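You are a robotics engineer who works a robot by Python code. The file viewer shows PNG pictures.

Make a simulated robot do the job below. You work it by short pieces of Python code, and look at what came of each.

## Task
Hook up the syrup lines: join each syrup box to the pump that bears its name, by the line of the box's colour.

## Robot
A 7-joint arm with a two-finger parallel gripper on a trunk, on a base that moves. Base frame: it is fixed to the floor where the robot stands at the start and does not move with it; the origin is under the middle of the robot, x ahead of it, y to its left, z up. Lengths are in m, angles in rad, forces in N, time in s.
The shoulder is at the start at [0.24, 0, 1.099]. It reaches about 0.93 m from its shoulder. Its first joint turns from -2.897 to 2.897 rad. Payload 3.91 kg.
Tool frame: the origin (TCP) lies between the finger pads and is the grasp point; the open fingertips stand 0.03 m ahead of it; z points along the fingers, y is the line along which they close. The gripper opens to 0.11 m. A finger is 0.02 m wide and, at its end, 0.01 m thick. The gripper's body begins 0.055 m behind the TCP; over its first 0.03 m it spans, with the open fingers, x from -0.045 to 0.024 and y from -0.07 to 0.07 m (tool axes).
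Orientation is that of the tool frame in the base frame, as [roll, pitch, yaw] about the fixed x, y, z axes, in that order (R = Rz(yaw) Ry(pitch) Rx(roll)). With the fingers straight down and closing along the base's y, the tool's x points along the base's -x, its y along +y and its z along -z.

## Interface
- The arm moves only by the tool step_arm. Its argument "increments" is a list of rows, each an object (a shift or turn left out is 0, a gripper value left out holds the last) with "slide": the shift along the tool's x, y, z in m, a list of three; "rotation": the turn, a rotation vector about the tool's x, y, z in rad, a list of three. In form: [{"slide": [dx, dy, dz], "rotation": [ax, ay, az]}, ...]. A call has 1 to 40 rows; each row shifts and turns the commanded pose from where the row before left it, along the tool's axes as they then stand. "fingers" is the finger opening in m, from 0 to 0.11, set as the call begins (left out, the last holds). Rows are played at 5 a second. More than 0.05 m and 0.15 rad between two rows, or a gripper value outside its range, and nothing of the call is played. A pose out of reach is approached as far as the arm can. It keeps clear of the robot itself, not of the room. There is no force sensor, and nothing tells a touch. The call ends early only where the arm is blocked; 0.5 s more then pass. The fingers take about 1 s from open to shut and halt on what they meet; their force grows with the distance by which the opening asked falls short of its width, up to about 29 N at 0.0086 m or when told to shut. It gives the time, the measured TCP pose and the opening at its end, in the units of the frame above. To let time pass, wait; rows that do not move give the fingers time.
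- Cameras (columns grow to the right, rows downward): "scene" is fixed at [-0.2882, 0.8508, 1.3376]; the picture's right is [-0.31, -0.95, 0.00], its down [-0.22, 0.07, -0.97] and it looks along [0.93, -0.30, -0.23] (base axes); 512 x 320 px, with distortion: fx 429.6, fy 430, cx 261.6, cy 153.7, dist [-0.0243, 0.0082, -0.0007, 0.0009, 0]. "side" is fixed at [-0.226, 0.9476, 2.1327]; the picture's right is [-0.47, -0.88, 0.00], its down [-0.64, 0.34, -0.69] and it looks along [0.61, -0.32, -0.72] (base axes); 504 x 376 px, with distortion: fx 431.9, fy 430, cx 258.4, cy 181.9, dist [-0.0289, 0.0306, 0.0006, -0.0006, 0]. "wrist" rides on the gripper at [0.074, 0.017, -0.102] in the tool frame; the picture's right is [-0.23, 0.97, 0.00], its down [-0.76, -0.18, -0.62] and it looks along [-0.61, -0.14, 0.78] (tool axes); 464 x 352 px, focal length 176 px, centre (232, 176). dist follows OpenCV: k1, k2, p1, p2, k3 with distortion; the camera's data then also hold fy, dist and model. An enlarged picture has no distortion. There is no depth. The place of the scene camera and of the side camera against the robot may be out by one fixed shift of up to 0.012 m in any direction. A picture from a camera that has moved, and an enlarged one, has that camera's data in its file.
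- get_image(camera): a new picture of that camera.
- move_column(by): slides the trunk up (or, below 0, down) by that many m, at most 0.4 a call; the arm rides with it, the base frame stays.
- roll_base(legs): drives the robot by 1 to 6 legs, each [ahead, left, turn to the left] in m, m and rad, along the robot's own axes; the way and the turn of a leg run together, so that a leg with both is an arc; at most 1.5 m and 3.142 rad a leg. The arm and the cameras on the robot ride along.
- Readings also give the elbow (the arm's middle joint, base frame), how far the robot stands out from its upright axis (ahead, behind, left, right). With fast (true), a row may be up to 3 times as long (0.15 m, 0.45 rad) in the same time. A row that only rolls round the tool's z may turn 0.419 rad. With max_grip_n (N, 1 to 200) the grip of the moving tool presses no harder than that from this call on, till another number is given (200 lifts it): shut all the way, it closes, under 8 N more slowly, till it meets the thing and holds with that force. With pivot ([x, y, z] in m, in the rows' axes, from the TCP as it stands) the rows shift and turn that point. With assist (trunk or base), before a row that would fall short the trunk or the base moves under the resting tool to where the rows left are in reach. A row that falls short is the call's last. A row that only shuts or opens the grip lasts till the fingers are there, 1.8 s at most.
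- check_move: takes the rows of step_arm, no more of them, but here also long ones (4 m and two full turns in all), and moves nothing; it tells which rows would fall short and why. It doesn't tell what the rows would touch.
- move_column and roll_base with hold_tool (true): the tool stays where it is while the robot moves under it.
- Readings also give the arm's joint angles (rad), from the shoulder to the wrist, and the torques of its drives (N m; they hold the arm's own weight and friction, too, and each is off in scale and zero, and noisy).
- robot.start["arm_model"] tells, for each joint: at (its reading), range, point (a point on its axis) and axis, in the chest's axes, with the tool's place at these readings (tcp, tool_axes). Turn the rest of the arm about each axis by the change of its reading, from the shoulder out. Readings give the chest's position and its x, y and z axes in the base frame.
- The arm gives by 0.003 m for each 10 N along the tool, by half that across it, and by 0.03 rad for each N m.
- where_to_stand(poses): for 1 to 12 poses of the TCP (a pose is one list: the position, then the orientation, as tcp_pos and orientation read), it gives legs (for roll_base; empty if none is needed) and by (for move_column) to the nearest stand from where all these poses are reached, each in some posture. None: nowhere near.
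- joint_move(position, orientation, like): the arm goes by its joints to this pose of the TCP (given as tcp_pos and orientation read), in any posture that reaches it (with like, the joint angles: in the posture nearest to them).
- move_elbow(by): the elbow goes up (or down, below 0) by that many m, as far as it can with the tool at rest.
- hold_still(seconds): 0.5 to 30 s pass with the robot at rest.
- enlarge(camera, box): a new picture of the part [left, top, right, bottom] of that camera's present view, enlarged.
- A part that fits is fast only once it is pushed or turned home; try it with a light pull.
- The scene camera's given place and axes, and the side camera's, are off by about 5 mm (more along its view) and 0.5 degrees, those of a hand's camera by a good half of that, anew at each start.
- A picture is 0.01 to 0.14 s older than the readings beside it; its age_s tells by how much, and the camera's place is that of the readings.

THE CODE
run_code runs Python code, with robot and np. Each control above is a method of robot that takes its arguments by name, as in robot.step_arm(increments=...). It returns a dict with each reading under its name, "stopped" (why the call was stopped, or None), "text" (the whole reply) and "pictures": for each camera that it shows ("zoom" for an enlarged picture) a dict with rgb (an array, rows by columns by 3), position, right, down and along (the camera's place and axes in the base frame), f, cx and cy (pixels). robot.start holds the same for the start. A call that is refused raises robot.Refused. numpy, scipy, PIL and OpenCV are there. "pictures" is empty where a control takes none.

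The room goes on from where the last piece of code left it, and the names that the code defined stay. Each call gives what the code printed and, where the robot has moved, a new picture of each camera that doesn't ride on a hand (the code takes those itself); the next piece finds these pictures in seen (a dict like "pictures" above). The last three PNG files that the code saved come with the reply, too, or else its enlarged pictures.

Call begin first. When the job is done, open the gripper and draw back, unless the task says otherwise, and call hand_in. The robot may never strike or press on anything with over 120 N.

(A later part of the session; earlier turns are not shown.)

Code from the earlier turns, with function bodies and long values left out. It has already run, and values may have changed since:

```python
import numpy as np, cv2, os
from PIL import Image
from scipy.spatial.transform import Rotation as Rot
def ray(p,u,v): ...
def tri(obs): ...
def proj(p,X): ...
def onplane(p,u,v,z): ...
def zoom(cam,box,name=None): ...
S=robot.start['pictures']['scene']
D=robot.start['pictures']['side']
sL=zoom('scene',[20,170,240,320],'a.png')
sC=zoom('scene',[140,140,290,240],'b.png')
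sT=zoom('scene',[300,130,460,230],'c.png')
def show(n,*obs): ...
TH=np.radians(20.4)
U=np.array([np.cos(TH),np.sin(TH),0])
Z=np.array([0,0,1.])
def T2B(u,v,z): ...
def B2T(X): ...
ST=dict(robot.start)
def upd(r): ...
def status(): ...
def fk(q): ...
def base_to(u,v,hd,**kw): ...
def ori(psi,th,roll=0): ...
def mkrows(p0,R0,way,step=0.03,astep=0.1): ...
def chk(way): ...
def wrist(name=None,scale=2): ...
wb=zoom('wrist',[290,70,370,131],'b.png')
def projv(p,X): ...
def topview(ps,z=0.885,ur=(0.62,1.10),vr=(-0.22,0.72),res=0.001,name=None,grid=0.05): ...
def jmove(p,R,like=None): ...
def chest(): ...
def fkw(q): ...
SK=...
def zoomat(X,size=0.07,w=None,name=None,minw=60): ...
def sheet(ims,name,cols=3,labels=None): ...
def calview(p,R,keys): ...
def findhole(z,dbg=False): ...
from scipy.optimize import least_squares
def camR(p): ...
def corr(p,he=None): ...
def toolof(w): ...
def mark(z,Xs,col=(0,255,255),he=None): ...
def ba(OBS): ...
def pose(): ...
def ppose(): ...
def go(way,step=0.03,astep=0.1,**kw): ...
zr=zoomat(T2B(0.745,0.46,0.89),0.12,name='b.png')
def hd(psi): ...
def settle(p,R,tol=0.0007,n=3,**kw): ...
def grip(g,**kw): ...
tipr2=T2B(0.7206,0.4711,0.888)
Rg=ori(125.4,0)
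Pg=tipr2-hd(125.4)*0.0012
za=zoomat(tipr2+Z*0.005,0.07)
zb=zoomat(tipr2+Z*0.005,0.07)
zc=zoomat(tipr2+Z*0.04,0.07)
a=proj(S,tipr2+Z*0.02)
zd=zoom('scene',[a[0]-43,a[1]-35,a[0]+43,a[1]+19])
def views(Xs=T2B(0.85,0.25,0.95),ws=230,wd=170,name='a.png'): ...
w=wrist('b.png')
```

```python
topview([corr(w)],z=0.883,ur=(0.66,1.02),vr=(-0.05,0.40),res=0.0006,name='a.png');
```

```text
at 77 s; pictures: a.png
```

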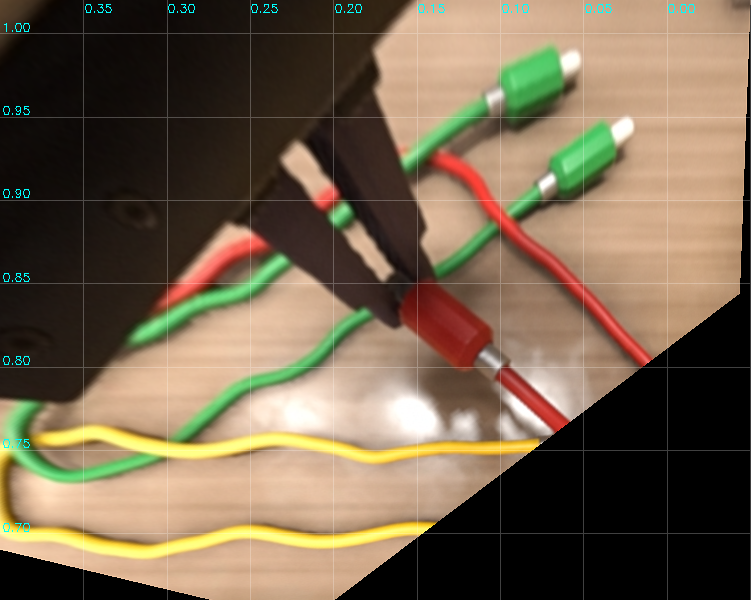

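```python
P=T2B(0.803,0.175,0.9125);Rg=ori(78,0)
go([(P+Z*0.04,Rg),(P+Z*0.008,Rg)],step=0.012);go((P,Rg),step=0.005)
grip(0.018);wz=zoomat(P-Z*0.02-hd(78)*0.02,0.1)
go((P+Z*0.12,Rg),step=0.02)
views(T2B(0.83,0.15,0.93));w=wrist();Image.fromarray(wz['rgb']).save('b.png')
```

```text
err mm(T) [-0.8  0.1  0.3] deg [-0.27 -0.17  0.04]
err mm(T) [ 0.  -0.4  1. ] deg [-0.14  0.18  0.1 ]
gap 0.0178
err mm(T) [-1.2 -0.  -0.4] deg [ 0.3  -0.03  0.07]
at 84 s; pictures: scene, side, a.png, b.png
```

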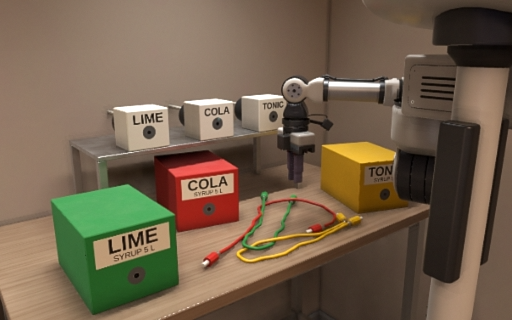

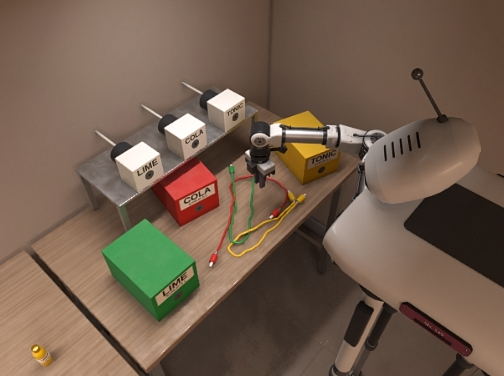

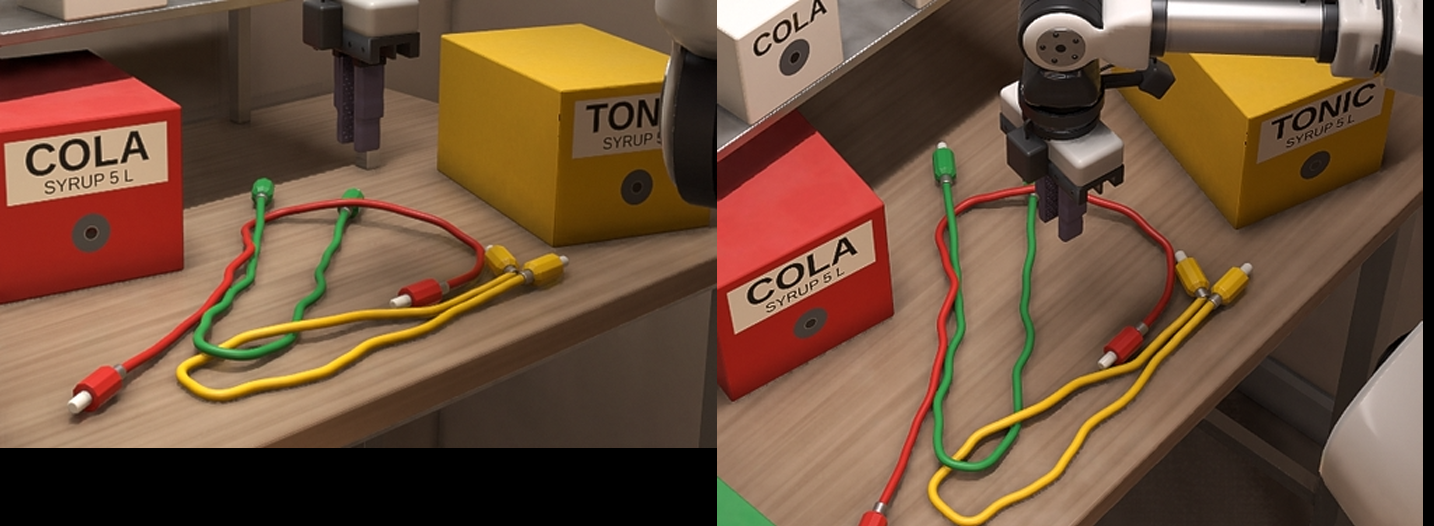

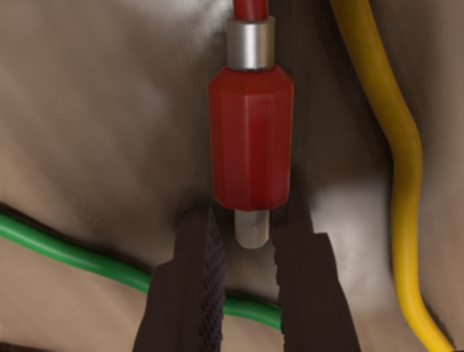

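```python
def survey(name='a.png',z=0.885,**kw):
    w=wrist();zs=[corr(w)]
    for box in [[0,0,160,121],[152,0,312,121],[304,0,464,121],[0,100,160,221],[152,100,312,221],[304,100,464,221]]:
        zs.append(corr(zoom('wrist',box)))
    topview(zs,z=z,name=name,**kw);return zs
go((T2B(0.83,0.22,1.14),ori(0,0)),fingers=0.05)
sv=survey(res=0.0007,vr=(-0.15,0.65),ur=(0.62,1.08));status()
```

```text
err mm(T) [ 2.  -0.4 -3.1] deg [ 0.16 -0.04  0.01]
t 86.9 tcp(T) [0.828  0.2204 1.1431] rpy [-3.139  0.    -2.788] gap 0.0495 
 q [1.101, 1.932, -1.36, 1.77, 1.967, -1.695, 0.728] elbow(T) [0.5411 0.0092 1.2893] 
 base [0.011, 0.3183, 0.35] T [0.1213 0.2945] trunk [-0.669, 0.014] out [0.76, 0.34, 0.34, 0.357]
at 87 s; pictures: scene, side, a.png
```

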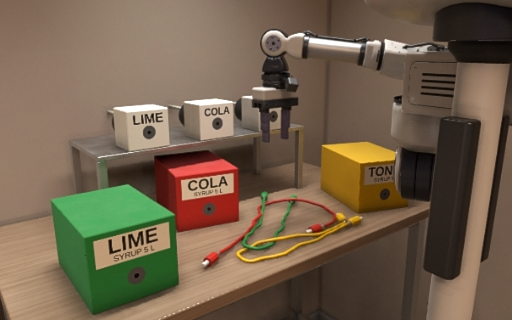

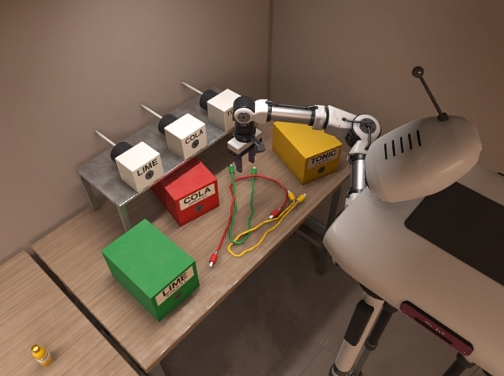

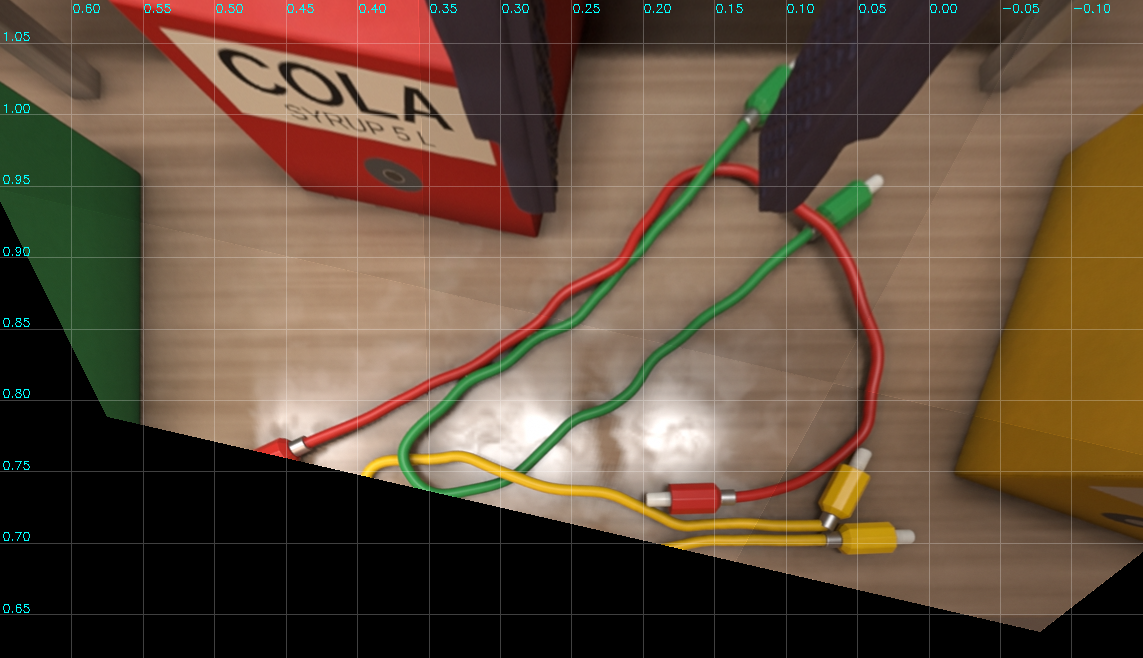

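```python
zg0=zoomat(T2B(1.01,0.115,0.889),0.1)
go((T2B(0.86,0.19,1.10),ori(-10,35)),fingers=0.06)
wA=wrist();zg1=zoomat(T2B(1.01,0.115,0.889),0.1)
zsA=zoomat(T2B(1.01,0.17,1.08),0.12)
go((T2B(0.88,0.19,1.00),ori(-30,40)))
wB=wrist();zg2=zoomat(T2B(1.01,0.115,0.889),0.1);status()
sheet([wA,wB,zsA,zg0,zg1,zg2],'a.png',3)
for u in(0.99,1.0,1.01):
    print(u,[np.round(proj(corr(zsA),T2B(u,0.17,z))) for z in (1.07,1.08,1.09)])
```

```text
err mm(T) [-1.4 -1.9  2.4] deg [-0.33 -0.06 -0.19]
err mm(T) [-0.2 -1.   0.5] deg [0.16 0.23 0.09]
t 89.9 tcp(T) [0.8802 0.191  0.9995] rpy [-3.14   0.704  2.975] gap 0.0596 
 q [1.143, 1.759, -1.679, 2.143, 0.956, -1.379, 1.641] elbow(T) [ 0.5384 -0.0193  1.2224] 
 base [0.011, 0.3183, 0.35] T [0.1213 0.2945] trunk [-0.669, 0.014] out [0.803, 0.34, 0.34, 0.381]
0.99 [array([208., 145.]), array([213., 175.]), array([218., 205.])]
1.0 [array([216., 151.]), array([221., 180.]), array([226., 210.])]
1.01 [array([224., 157.]), array([229., 185.]), array([234., 214.])]
at 90 s; pictures: scene, side, a.png
```

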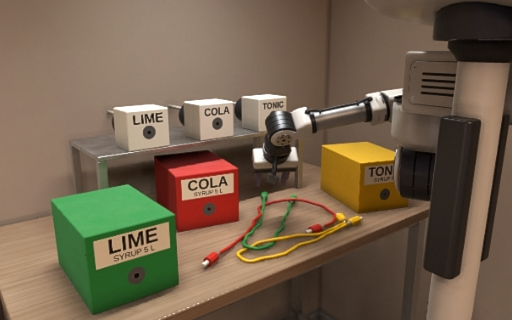

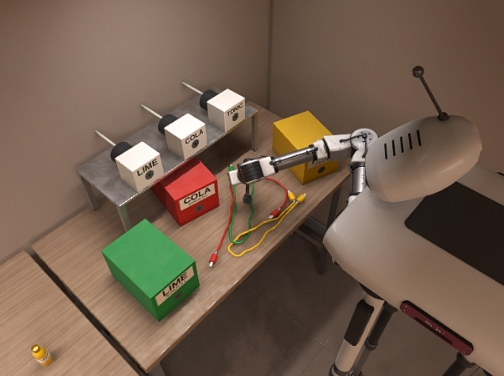

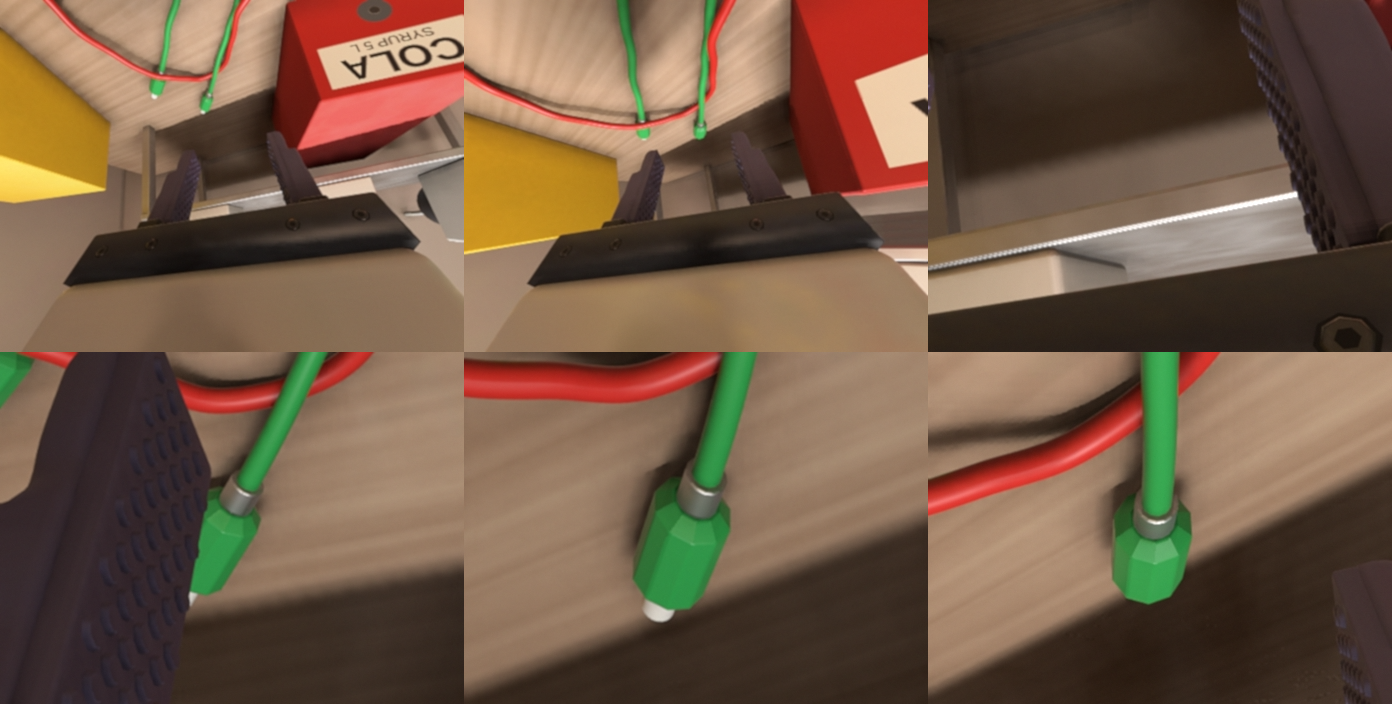

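```python
from scipy.spatial import ConvexHull
from scipy.ndimage import map_coordinates
DIM=np.array([0.0047,0.018,0.001,0.011,0.028,0.006,0.007,0.0055,0.010,0.001]) # rp Lp c a Lb Lt rt rf Lf c2
def ring(x,r,n,ph=0): a=ph+np.arange(n)*2*np.pi/n;return np.c_[np.full(n,x),r*np.cos(a),r*np.sin(a)]
def parts(d):
    rp,Lp,c,a,Lb,Lt,rt,rf,Lf,c2=d;k=1/np.cos(np.pi/8);ph=np.pi/8
    return [np.r_[ring(0,rp,24),ring(Lp-c,rp,24),ring(Lp,rp-c,24)],
            np.r_[ring(0,(a-c2)*k,8,ph),ring(-c2,a*k,8,ph),ring(-Lb,a*k,8,ph),ring(-Lb-Lt,rt*k,8,ph)],
            np.r_[ring(-Lb-Lt,rf,24),ring(-Lb-Lt-Lf,rf,24)]]
def plugR(x): return Rot.from_euler('ZYX',[TH+np.radians(x[3]),-np.radians(x[4]),np.radians(x[5])]).as_matrix()
def plugX(x,P): return T2B(*x[:3])+P@plugR(x).T
def pj(z,X): a,b=projv(z,X);return np.c_[a,b]
def samples(z,x,d,use=(0,1,2)):
    Ps=parts(d);ax=plugR(x)[:,0];behind=(z['position']-T2B(*x[:3]))@ax<-0.015
    pts=[pj(z,plugX(x,P)) for P in Ps];H=[ConvexHull(p) for p in pts];out=[]
    hose=pj(z,plugX(x,np.r_[ring(-d[4]-d[5]-d[8],0.0045,12),ring(-0.07,0.008,12)]));Hh=ConvexHull(hose)
    ins=lambda h,p,m=2:np.max(h.equations[:,:2]@p+h.equations[:,2])<m
    for k in use:
        h=H[k];vs=h.vertices;acc=0
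        for i,j in zip(vs,np.roll(vs,-1)):
            e=pts[k][j]-pts[k][i];L=np.linalg.norm(e);n=np.array([e[1],-e[0]])/L
            s=acc
            while s<L:
                t=s/L;p=pts[k][i]+t*e;s+=4
                occ=[m for m in range(3) if (m>k if behind else m<k)]
                if any(ins(H[m],p) for m in occ) or (behind and ins(Hh,p)): continue
                if k==1 and not behind and ins(H[2],p): continue
                if k==2 and ins(Hh,p): continue
                out.append((k,i,j,t,p,n))
            acc=s-L
    return out
def edges(z,sm,rng):
    if 'lab' not in z: z['lab']=cv2.GaussianBlur(cv2.cvtColor(np.ascontiguousarray(z['rgb']),cv2.COLOR_RGB2LAB).astype(np.float32),(0,0),1.0)
    ts=np.arange(-rng-1,rng+1.01,0.5);res=[];h,w=z['rgb'].shape[:2]
    for k,i,j,t,p,n in sm:
        q=p+ts[:,None]*n
        if q.min()<1 or q[:,0].max()>w-2 or q[:,1].max()>h-2: continue
        v=np.stack([map_coordinates(z['lab'][...,c],[q[:,1],q[:,0]],order=1) for c in range(3)],1)
        g=v[4:]-v[:-4];g=np.linalg.norm(g*([0.35,1,1] if k==1 else [1,1,1]),axis=1)
        g=g*np.exp(-0.25*(ts[2:-2]/rng)**2);m=np.argmax(g)
        if g[m]<3 or m in(0,len(g)-1): continue
        off=0.5*(g[m-1]-g[m+1])/(g[m-1]-2*g[m]+g[m+1]-1e-9)
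        res.append((k,i,j,t,p+n*(ts[2+m]+0.5*off),n))
    return res
def resid(z,x,d,E):
    Ps=parts(d);X=np.array([Ps[k][i]*(1-t)+Ps[k][j]*t for k,i,j,t,p,n in E])
    return np.sum((pj(z,plugX(x,X))-np.array([e[4] for e in E]))*np.array([e[5] for e in E]),1)
def fitplug(zs,x0,sig=(0.01,0.01,0.01,10,10,30),rngs=(16,10,6,4,3),use=(0,1,2),roll=True,verbose=True):
    x0=np.array(x0,float);best=None
    for r0 in ([x0[5],x0[5]+15,x0[5]-15] if roll else [x0[5]]):
        x=x0.copy();x[5]=r0
        for rng in rngs:
            Es=[edges(z,samples(z,x,DIM,use),rng) for z in zs]
            f=lambda y:np.r_[np.concatenate([resid(z,y,DIM,E) for z,E in zip(zs,Es) if E])/1.5,(y-x0)/np.array(sig)]
            s=least_squares(f,x,loss='soft_l1',x_scale=[.001,.001,.001,1,1,1]);x=s.x
        r=np.concatenate([resid(z,x,DIM,E) for z,E in zip(zs,Es) if E]);sc=np.sum(np.abs(r)<1.2)/sum(len(samples(z,x,DIM,use)) for z in zs)
        if best is None or sc>best[0]: best=(sc,x)
    if verbose: print('fit',np.round(best[1][:3],4),np.round(best[1][3:],1),'inl',round(best[0],2))
    return best[1]
def overlay(z,x,sc=1):
    im=cv2.resize(np.ascontiguousarray(z['rgb']),None,fx=sc,fy=sc,interpolation=cv2.INTER_CUBIC)
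    for k,i,j,t,p,n in samples(z,x,DIM): cv2.circle(im,(int(round((p[0]+.5)*sc-.5)),int(round((p[1]+.5)*sc-.5))),1,(0,255,255),-1)
    return im
cb,cr=corr(wb),corr(zr)
xr2=fitplug([cb,cr],[0.731,0.456,0.8895,125.4,-4,0]);xr1=fitplug([cb,cr],[0.748,0.475,0.889,118,-1,0])
for it in range(3):
    E2=[edges(z,samples(z,xr2,DIM),5) for z in(cb,cr)];E1=[edges(z,samples(z,xr1,DIM),5) for z in(cb,cr)]
    d0=DIM.copy()
    f=lambda y:np.r_[np.concatenate([resid(z,y[:6],y[12:],E) for z,E in zip((cb,cr),E2)]+[resid(z,y[6:12],y[12:],E) for z,E in zip((cb,cr),E1)]),(y[12:]-d0)/0.001]
    s=least_squares(f,np.r_[xr2,xr1,DIM],loss='cauchy',x_scale=[.001,.001,.001,1,1,1]*2+[.001]*10);xr2,xr1,DIM=s.x[:6],s.x[6:12],s.x[12:]
print(DIM*1000,xr2,xr1)
sheet([overlay(z,x,1.5) for x in(xr2,xr1) for z in(cb,cr)],'a.png',2)
```

```text
fit [0.7303 0.458  0.8899] [125.1  -4.7  14.6] inl 0.66
fit [0.7475 0.4758 0.8903] [118.5   0.5  14.8] inl 0.59
[ 5.05   15.8463  1.3904 10.4721 30.561   3.9287  6.4571  5.7129  9.6436
  0.5809] [  0.7297   0.458    0.8907 125.6934  -3.4452  14.1033] [  0.7472   0.4759   0.8907 118.7715   1.1926  21.2635]
at 90 s; pictures: a.png
```

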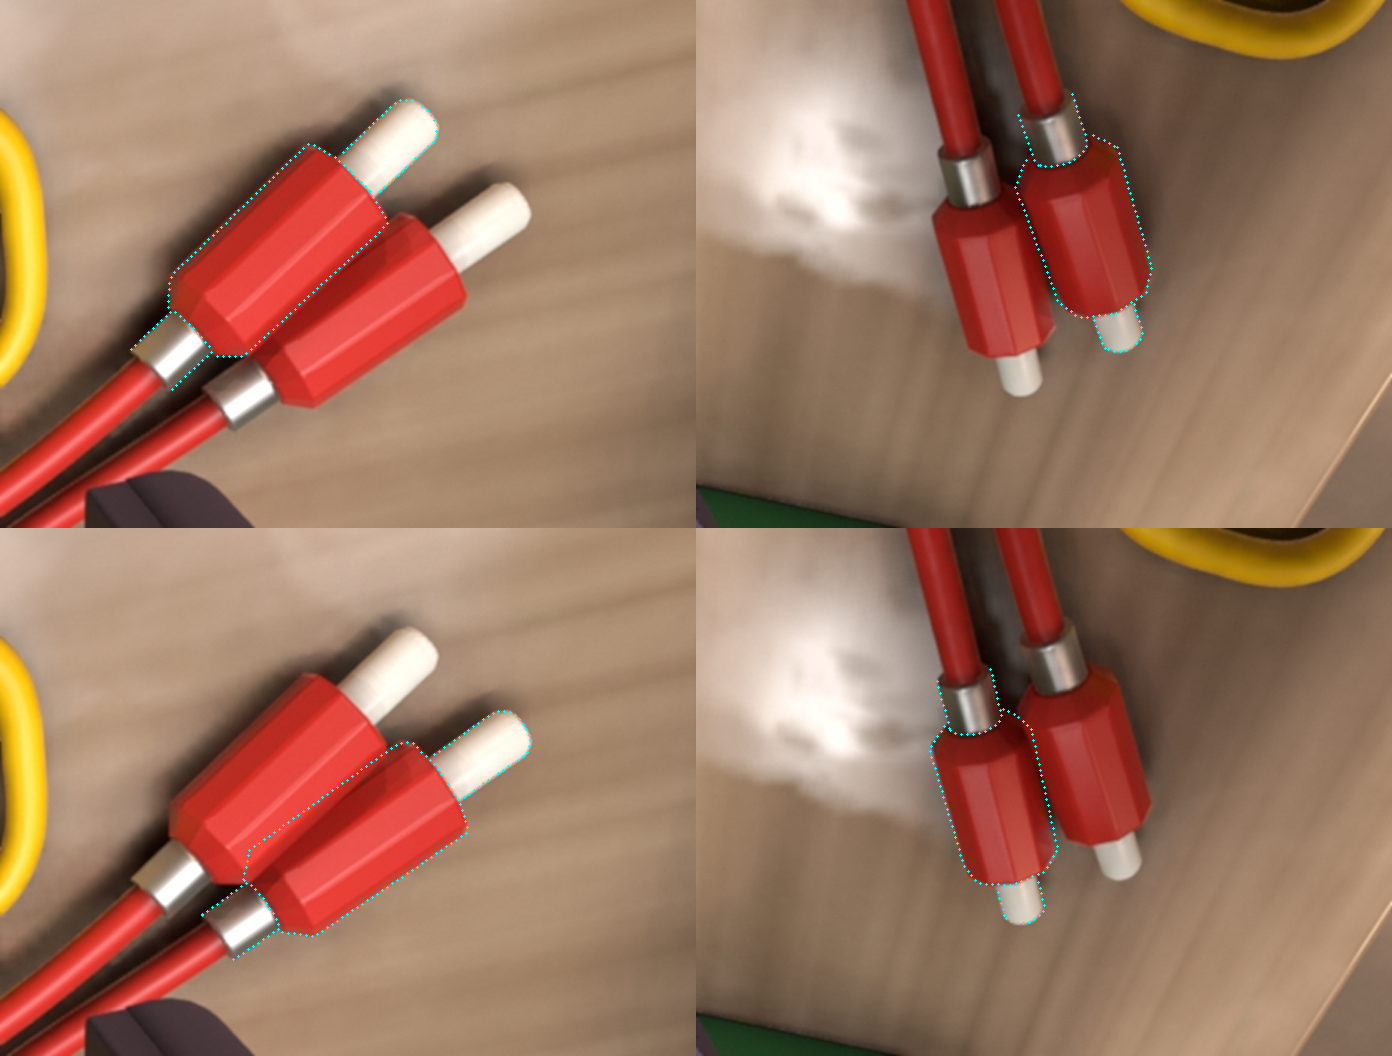

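```python
Xf,e=tri([(corr(zg0),241,147),(corr(zg1),238,143),(corr(zg2),227,167)]);print(B2T(Xf),e)
x0=[*B2T(Xf+hd(-35)*0.039)[:2],0.890,-35,-2,0]
zs=[corr(zg1),corr(zg2)]
xg1=fitplug(zs,x0)
sheet([overlay(z,xg1) for z in [corr(zg0)]+zs],'a.png',3)
TAB=0.880
def grasp_pose(x,th=30,sE=-0.0135,clear=0.0022):
    # fingertip end centre E, set from the table
    O=T2B(*x[:3]);R=ori(x[3],th);E=O+hd(x[3])*sE
    E[2]=TAB+clear+0.01*np.sin(np.radians(th))
    return E-0.03*R[:,2],R
Pg,Rg=grasp_pose(xg1,35);print(B2T(Pg))
RL=ori(0,35);PL=SK['bL']-U*0.06+Z*0.02
chk([(Pg-Rg[:,2]*0.03,Rg),(Pg,Rg),(Pg-Rg[:,2]*0.05,Rg),(T2B(0.85,0.25,1.1),ori(0,35)),(T2B(0.68,0.5,1.1),RL),(PL+Z*0.1,RL),(PL,RL)])
```

```text
[0.9905 0.1294 0.8965] [0.00034349062983524934, 0.0005892551100022098, 0.00040901901404353467]
fit [1.0189 0.1045 0.8918] [-40.8  -5.7 -32.3] inl 0.76
[0.9956 0.1245 0.9125]
every row is in reach
at 90 s; pictures: scene, side, a.png
```

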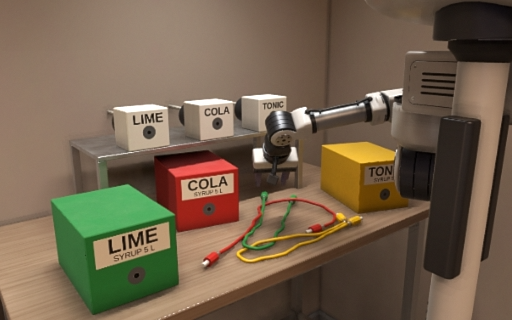

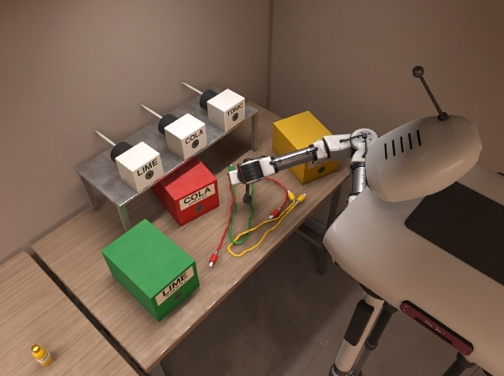

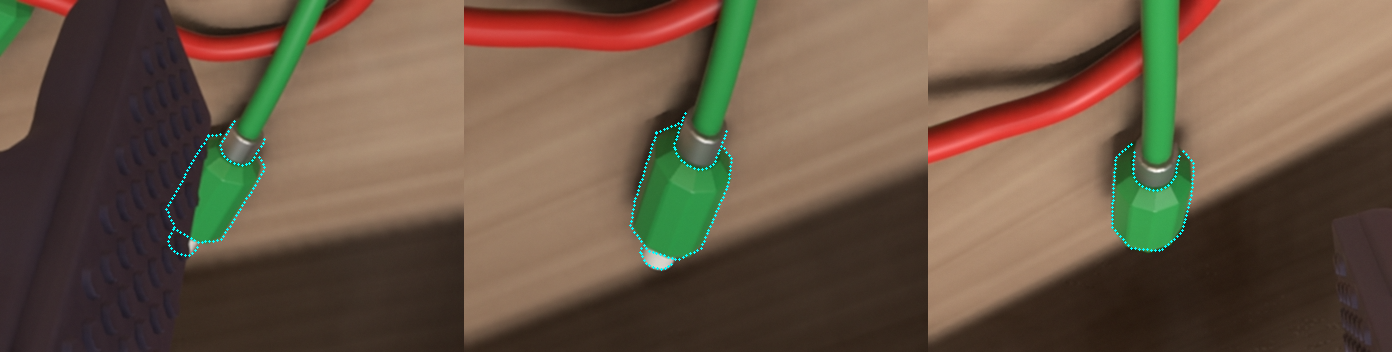

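```python
TAB=0.8805
Pg,Rg=grasp_pose(xg1,33)
go([(Pg-Rg[:,2]*0.06-hd(-41)*0.03,Rg),(Pg-Rg[:,2]*0.03,Rg)],step=0.015,fingers=0.038)
z=corr(zoomat(T2B(*xg1[:3])-hd(xg1[3])*0.015,0.08));x=fitplug([z],xg1,sig=(.003,.003,.001,3,2,30))
a=proj(S,Pg+Z*0.08);zs_=zoom('scene',[a[0]-80,a[1]-50,a[0]+80,a[1]+50])
sheet([overlay(z,x),zs_],'a.png',2);status()
```

```text
err mm(T) [ 1.2  1.  -1.6] deg [-0.34 -0.17 -0.17]
fit [1.0218 0.1005 0.8901] [-41.2  -3.5 -45. ] inl 0.82
t 92.2 tcp(T) [0.9827 0.1336 0.9401] rpy [3.139 0.571 2.787] gap 0.0375 
 q [0.956, 1.635, -1.735, 1.625, 1.051, -1.314, 1.485] elbow(T) [0.5964 0.0204 1.169 ] 
 base [0.011, 0.3183, 0.352] T [0.1213 0.2945] trunk [-0.664, 0.018] out [0.9, 0.34, 0.34, 0.346]
at 92 s; pictures: scene, side, a.png
```

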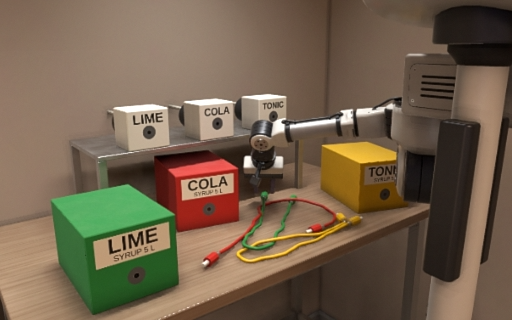

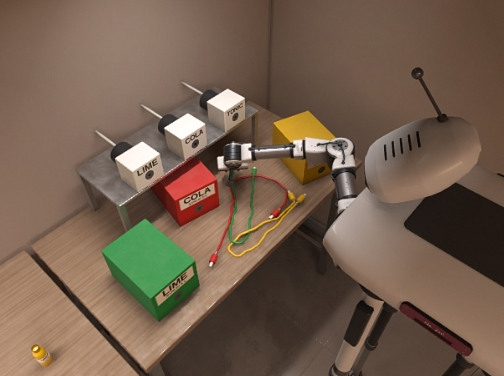

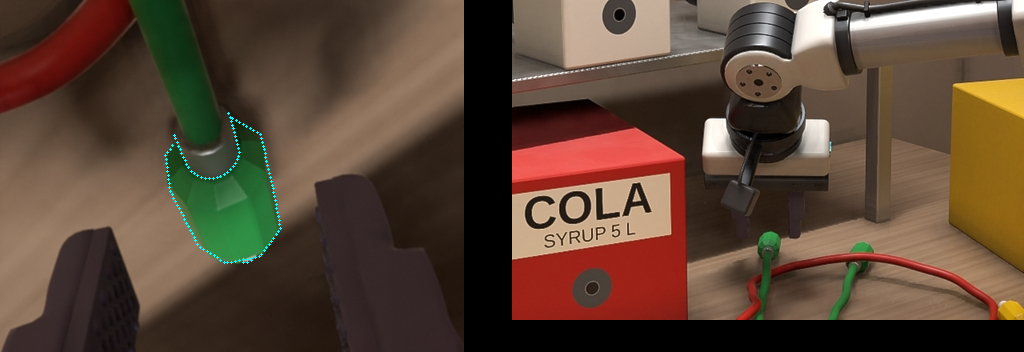

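```python
xg1=fitplug([corr(zg0),corr(zg1),corr(zg2),z],xg1,rngs=(6,4,3,3))
Pg,Rg=grasp_pose(xg1,33)
go((Pg-Rg[:,2]*0.008,Rg),step=0.008);go((Pg,Rg),step=0.004)
za=corr(zoomat(T2B(*xg1[:3])-hd(xg1[3])*0.015,0.08))
grip(0.0,max_grip_n=200)
zb=corr(zoomat(T2B(*xg1[:3])-hd(xg1[3])*0.015,0.08))
go((Pg-Rg[:,2]*0.04-hd(-41)*0.02,Rg),step=0.012)
def inhand(name=None):
    p,R=pose();z=zoomat(p+R@[0.005,0,0.02],0.075);return corr(z)
zc=inhand();print(ST['finger_gap'])
sheet([overlay(za,xg1),overlay(zb,xg1),zc],'a.png',3)
```

```text
fit [1.0185 0.1044 0.8922] [-41.   -5.4 -30.7] inl 0.59
err mm(T) [-0.6 -0.1  1.3] deg [ 0.2   0.14 -0.14]
err mm(T) [ 2.   1.2 -0.1] deg [ 0.01 -0.09  0.06]
gap 0.0201
err mm(T) [ 0.1  2.2 -0.1] deg [0.06 0.03 0.22]
0.0201
at 97 s; pictures: scene, side, a.png
```

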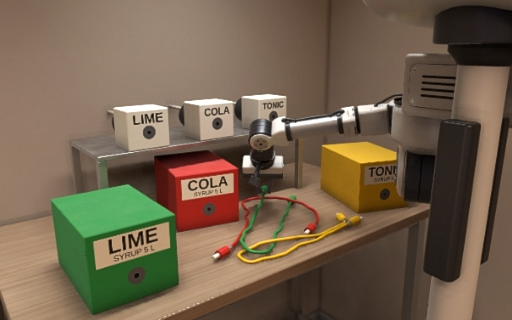

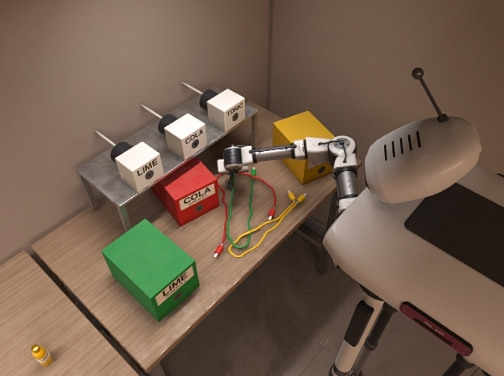

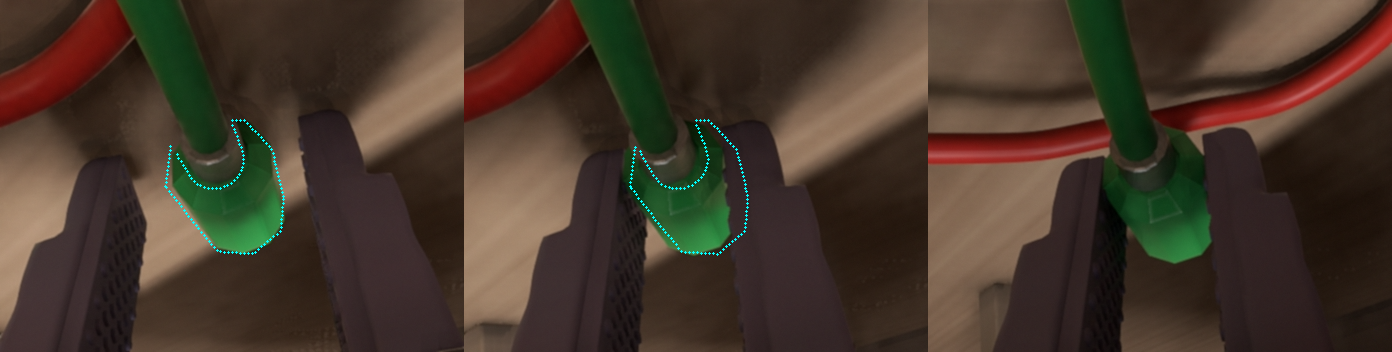

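```python
go([(T2B(0.92,0.17,1.0),ori(-41,33)),(T2B(0.87,0.24,1.10),ori(-41,33)),(T2B(0.85,0.36,1.15),ori(-41,33))],step=0.015);status()
views(T2B(0.80,0.30,0.98),ws=300,wd=210);
```

```text
err mm(T) [-2.8 -2.1 -0.9] deg [-0.02 -0.18  0.1 ]
t 102.3 tcp(T) [0.8528 0.3621 1.1509] rpy [-3.139  0.575  2.782] gap 0.0201 
 q [0.719, 2.005, -1.395, 1.939, 1.501, -1.784, 1.915] elbow(T) [0.6282 0.1076 1.3081] 
 base [0.011, 0.3183, 0.35] T [0.1213 0.2945] trunk [-0.664, 0.018] out [0.763, 0.34, 0.34, 0.34]
at 102 s; pictures: scene, side, a.png
```

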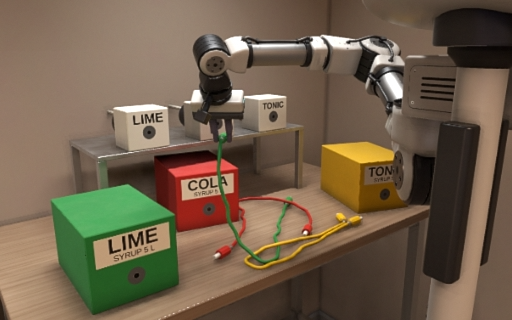

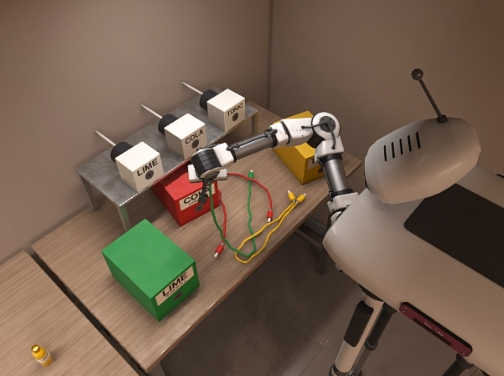

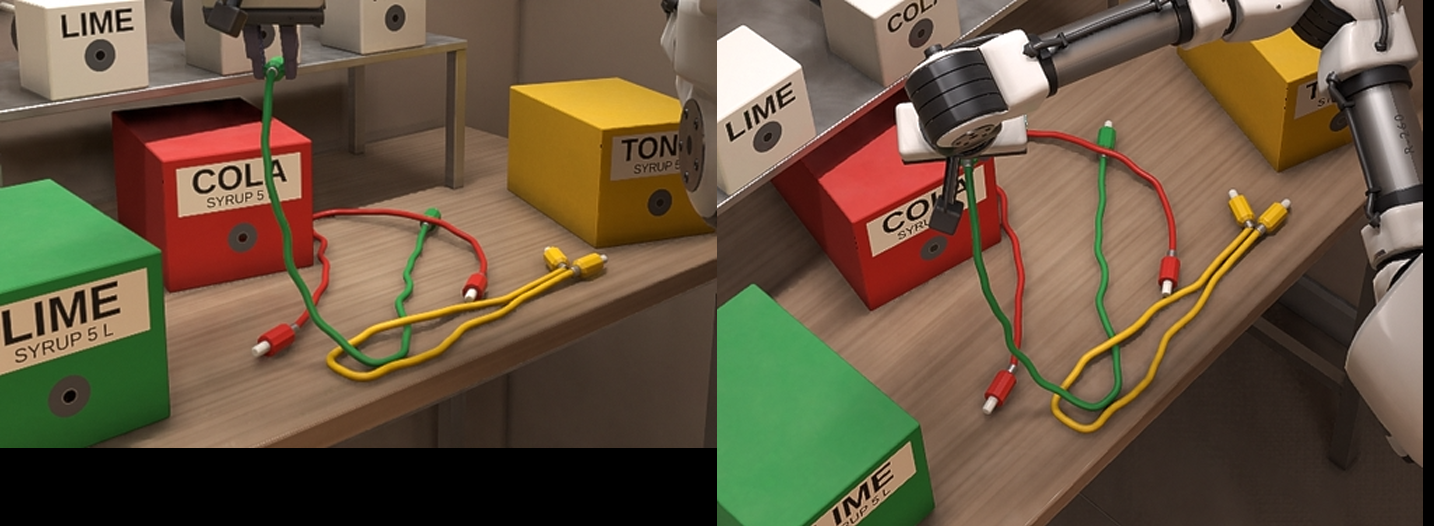

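```python
go([(T2B(0.84,0.47,1.14),ori(-15,35)),(T2B(0.76,0.57,1.11),ori(5,35))],step=0.015);status()
views(T2B(0.75,0.38,0.98),ws=330,wd=230);
```

```text
err mm(T) [3.3 0.4 0.8] deg [-0.06  0.23 -0.01]
t 106.2 tcp(T) [0.7567 0.5696 1.1092] rpy [ 3.141  0.616 -2.697] gap 0.0201 
 q [0.372, 1.904, -1.381, 2.143, 1.344, -1.627, 1.696] elbow(T) [0.6877 0.1988 1.2712] 
 base [0.011, 0.3183, 0.35] T [0.1213 0.2945] trunk [-0.664, 0.018] out [0.663, 0.34, 0.34, 0.34]
at 106 s; pictures: scene, side, a.png
```

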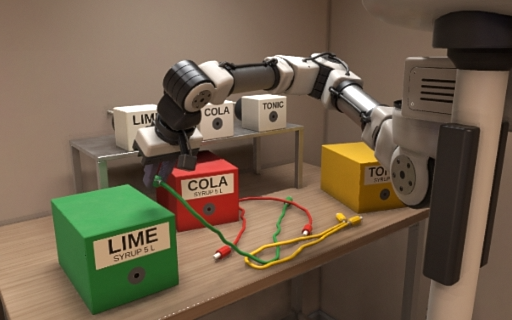

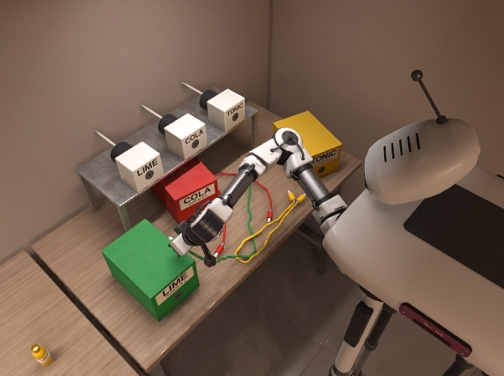

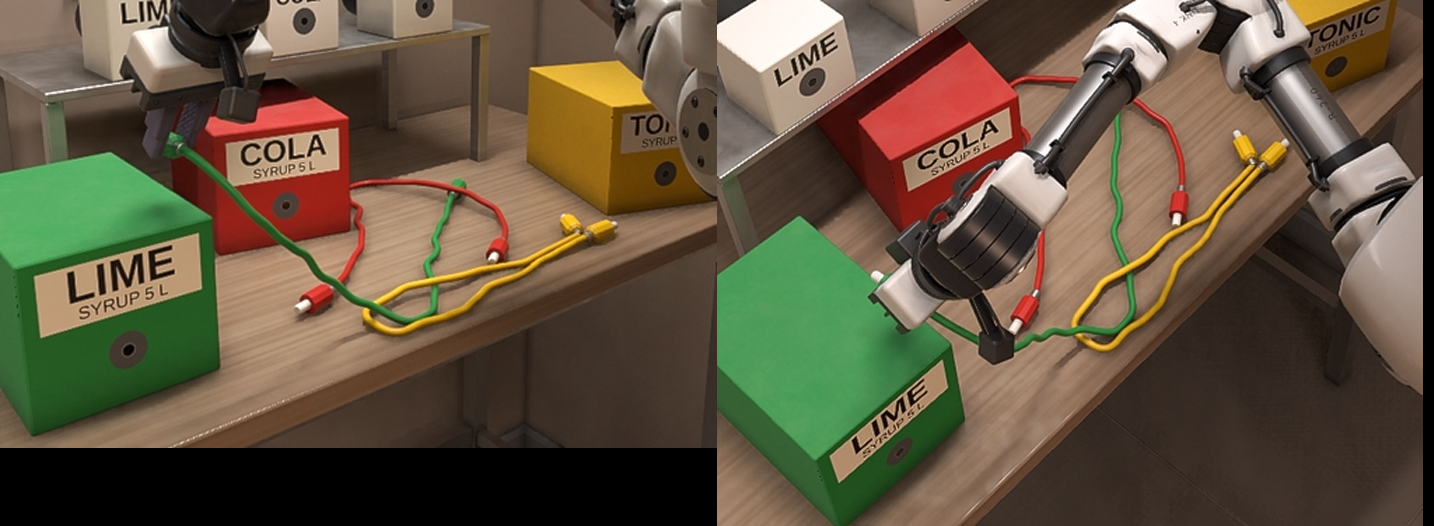

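```python
go([(T2B(0.66,0.62,1.09),ori(0,37)),(T2B(0.635,0.63,1.02),ori(0,37))],step=0.015)
zL1=zoomat(SK['bL'],0.07);wL1=wrist()
go([(T2B(0.635,0.60,0.975),ori(0,38))],step=0.015);status()
zL2=zoomat(SK['bL'],0.07);wL2=wrist();zh=inhand()
p,R=pose();tip=p+R@[-0.017,0,0.04]
a=proj(S,tip);zS=zoom('scene',[a[0]-43,a[1]-27,a[0]+43,a[1]+27])
a=proj(D,tip);zD=zoom('side',[a[0]-42,a[1]-31,a[0]+42,a[1]+31])
sheet([zL1,zL2,zh,zS,zD,wL2],'b.png',3)
views(T2B(0.75,0.38,0.98),ws=330,wd=230);
```

```text
err mm(T) [-2.2  3.4 -2.3] deg [ 0.03 -0.05 -0.14]
err mm(T) [-0.7 -2.  -0.3] deg [ 0.04 -0.19 -0.27]
t 111.2 tcp(T) [0.6357 0.602  0.9753] rpy [-3.139  0.658 -2.78 ] gap 0.0204 
 q [0.023, 1.834, -1.728, 2.346, 1.166, -1.724, 2.318] elbow(T) [0.7095 0.3188 1.2386] 
 base [0.011, 0.3183, 0.352] T [0.1213 0.2945] trunk [-0.664, 0.018] out [0.665, 0.34, 0.367, 0.34]
at 111 s; pictures: scene, side, b.png, a.png
```

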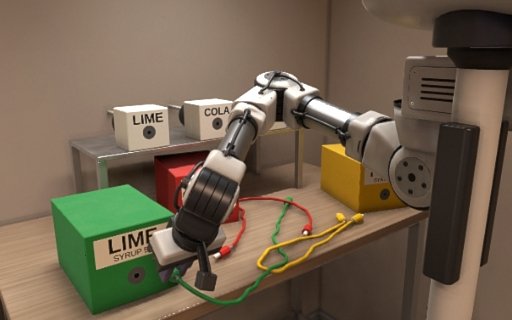

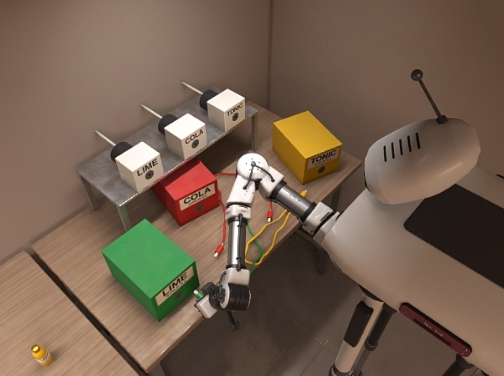

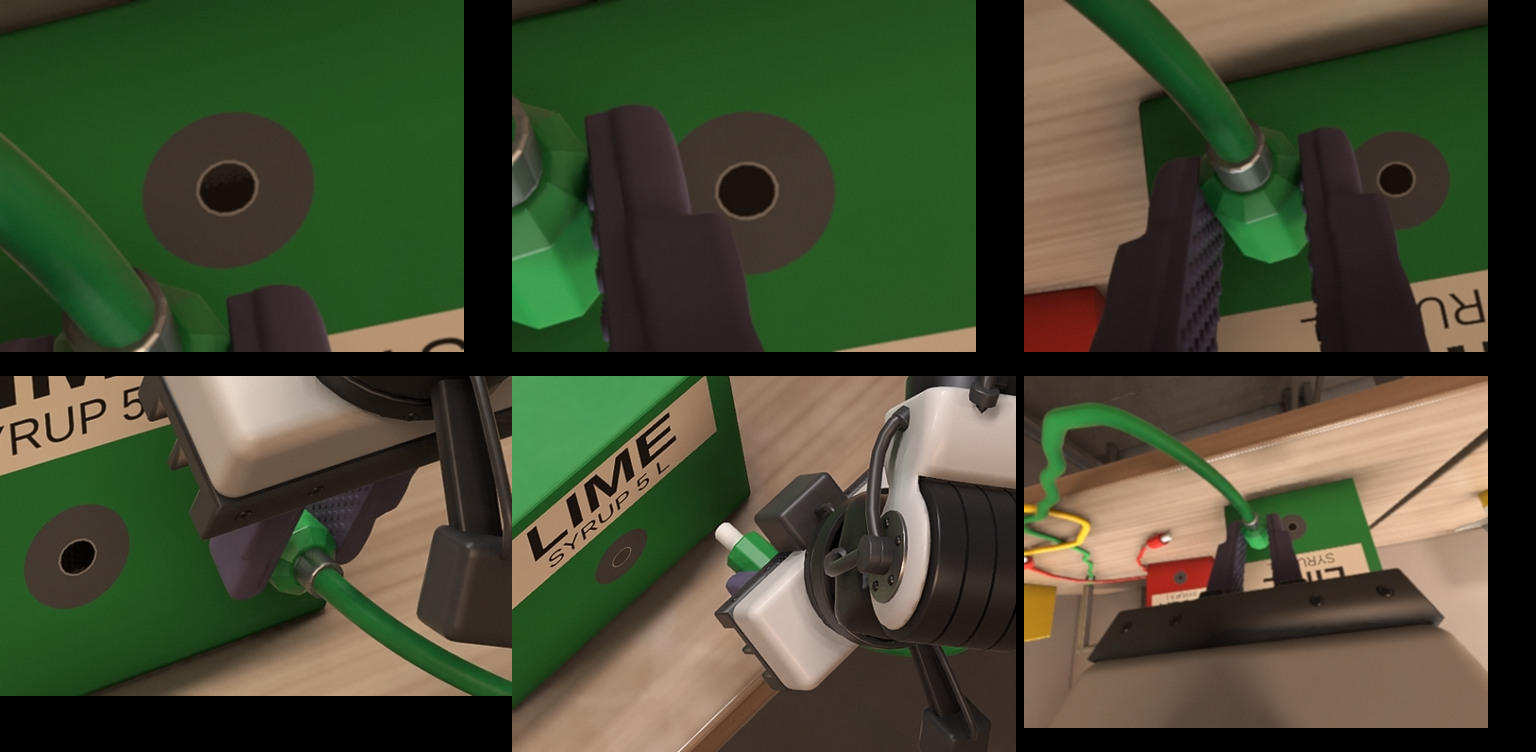

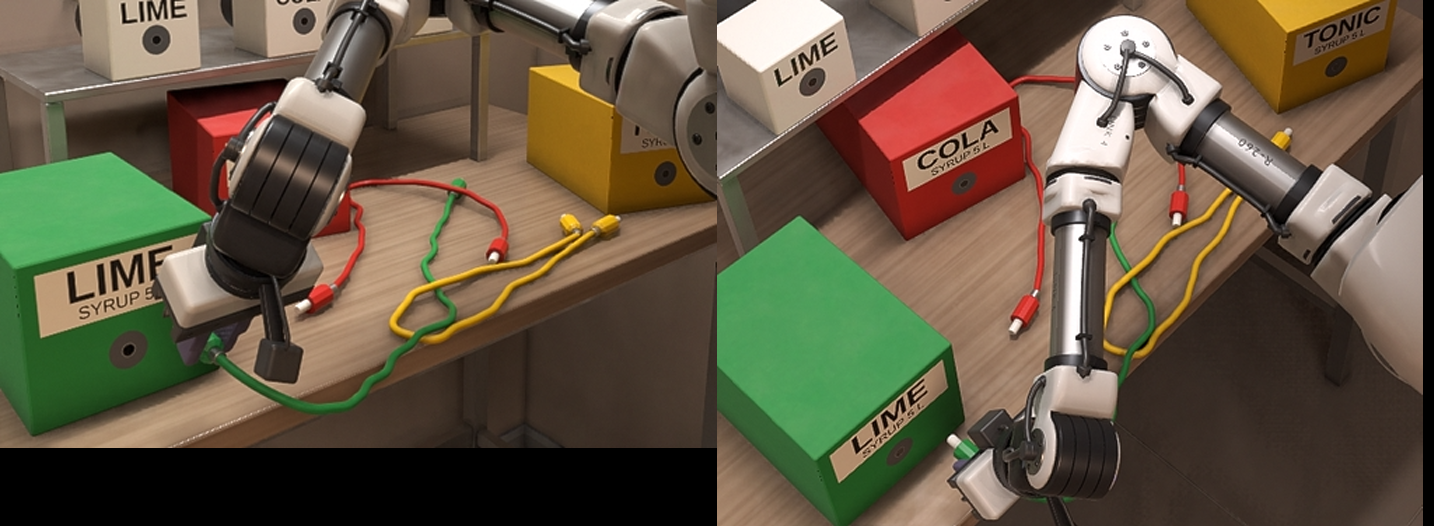

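```python
X,e=tri([(corr(zL1),228,187.5),(corr(zL2),235,190.5)]);print('bL',B2T(X),e);SK['bL']=X
SK['bT']=T2B(0.7231,-0.0991,0.9273)
s1=zoom('scene',[100,80,300,170]);d1=zoom('side',[100,80,260,200]);d2=zoom('side',[60,190,260,376]);d3=zoom('side',[240,90,380,200])
FIX={'scene':[('bL',sL,(271,223)),('bC',sC,(237,220)),('bT',sT,(270,205)),('pL',s1,(127,179)),('pC',s1,(301.5,156)),('pT',s1,(443,137.5))],
'side':[('bL',d2,(289.5,213.5)),('bC',d2,(332,36)),('bT',d3,(290,273)),('pL',d1,(157,297)),('pC',d1,(300.5,200)),('pT',d1,(425,116))]}
FHE={}
for cam,ob in FIX.items():
    def f(x):
        r=[]
        for k,z,c in ob:
            o,d=ray(corr(z,x),*c);r+=list(np.cross(SK[k]-o,d)/0.001)
        return np.r_[r,x[:3]/0.01,x[3:]/0.01]
    s=least_squares(f,np.zeros(6));FHE[cam]=s.x;print(cam,s.x,np.round(np.linalg.norm(s.fun[:-6].reshape(-1,3),axis=1),1))
for i,k in enumerate(['bL','bC','bT','pL','pC','pT']):
    X,e=tri([(corr(FIX[c][i][1],FHE[c]),*FIX[c][i][2]) for c in FIX]);print(k,B2T(X),B2T(SK[k]))
def fz(cam,X,w=None):
    P0=corr(S if cam=='scene' else D,FHE[cam]);a=proj(P0,X);W,H=(512,320) if cam=='scene' else (504,376)
    w=w or W/6;h=w*H/W;x=np.clip(a[0],w/2,W-w/2);y=np.clip(a[1],h/2,H-h/2)
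    return corr(zoom(cam,[x-w/2,y-h/2,x+w/2,y+h/2]),FHE[cam])
def x_from_tool(p,R,rel):
    O=p+R@rel[0];M=R@rel[1];e=Rot.from_matrix(M).as_euler('ZYX')
    return np.r_[B2T(O),np.degrees(e[0]-TH),-np.degrees(e[1]),np.degrees(e[2])]
def rel_from_x(p,R,x): return (R.T@(T2B(*x[:3])-p),R.T@plugR(x))
rel=rel_from_x(Pg,Rg,xg1);p,R=pose();x0=x_from_tool(p,R,rel);print(x0)
cD=corr(zD,FHE['side']);cS=corr(zS,FHE['scene'])
x=fitplug([zh],x0,sig=(.002,.002,.002,3,5,30))
sheet([overlay(zh,x,1.5),overlay(cD,x,1.5),overlay(cS,x,1.5),cv2.resize(mark(zD,[SK['bL']],he=FHE['side']),None,fx=1.5,fy=1.5)],'a.png',2)
```

```text
bL [0.7213 0.6387 0.9323] [0.0002584698694731147, 0.00025846986947320724]
scene [ 0.0098  0.0039 -0.0024 -0.0035 -0.0082  0.0045] [1.2 0.5 0.6 1.5 0.5 1.3]
side [ 0.0066  0.0045  0.0046 -0.005   0.0036 -0.0027] [0.5 1.1 0.5 0.3 0.1 0.9]
bL [0.7214 0.6396 0.9322] [0.7213 0.6387 0.9323]
bC [0.9317 0.3573 0.931 ] [0.9324 0.3575 0.9301]
bT [ 0.722  -0.0981  0.9282] [ 0.7231 -0.0991  0.9273]
pL [1.0137 0.4721 1.135 ] [1.0132 0.4733 1.1356]
pC [1.0146 0.2723 1.1355] [1.0146 0.2725 1.1356]
pT [1.0157 0.0733 1.1358] [1.0144 0.0731 1.1361]
[  0.6672   0.6022   0.9567   0.2671  -0.601  -30.7232]
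fit [0.6735 0.6011 0.9541] [ -0.6   1.7 -25.5] inl 0.63
at 111 s; pictures: a.png
```

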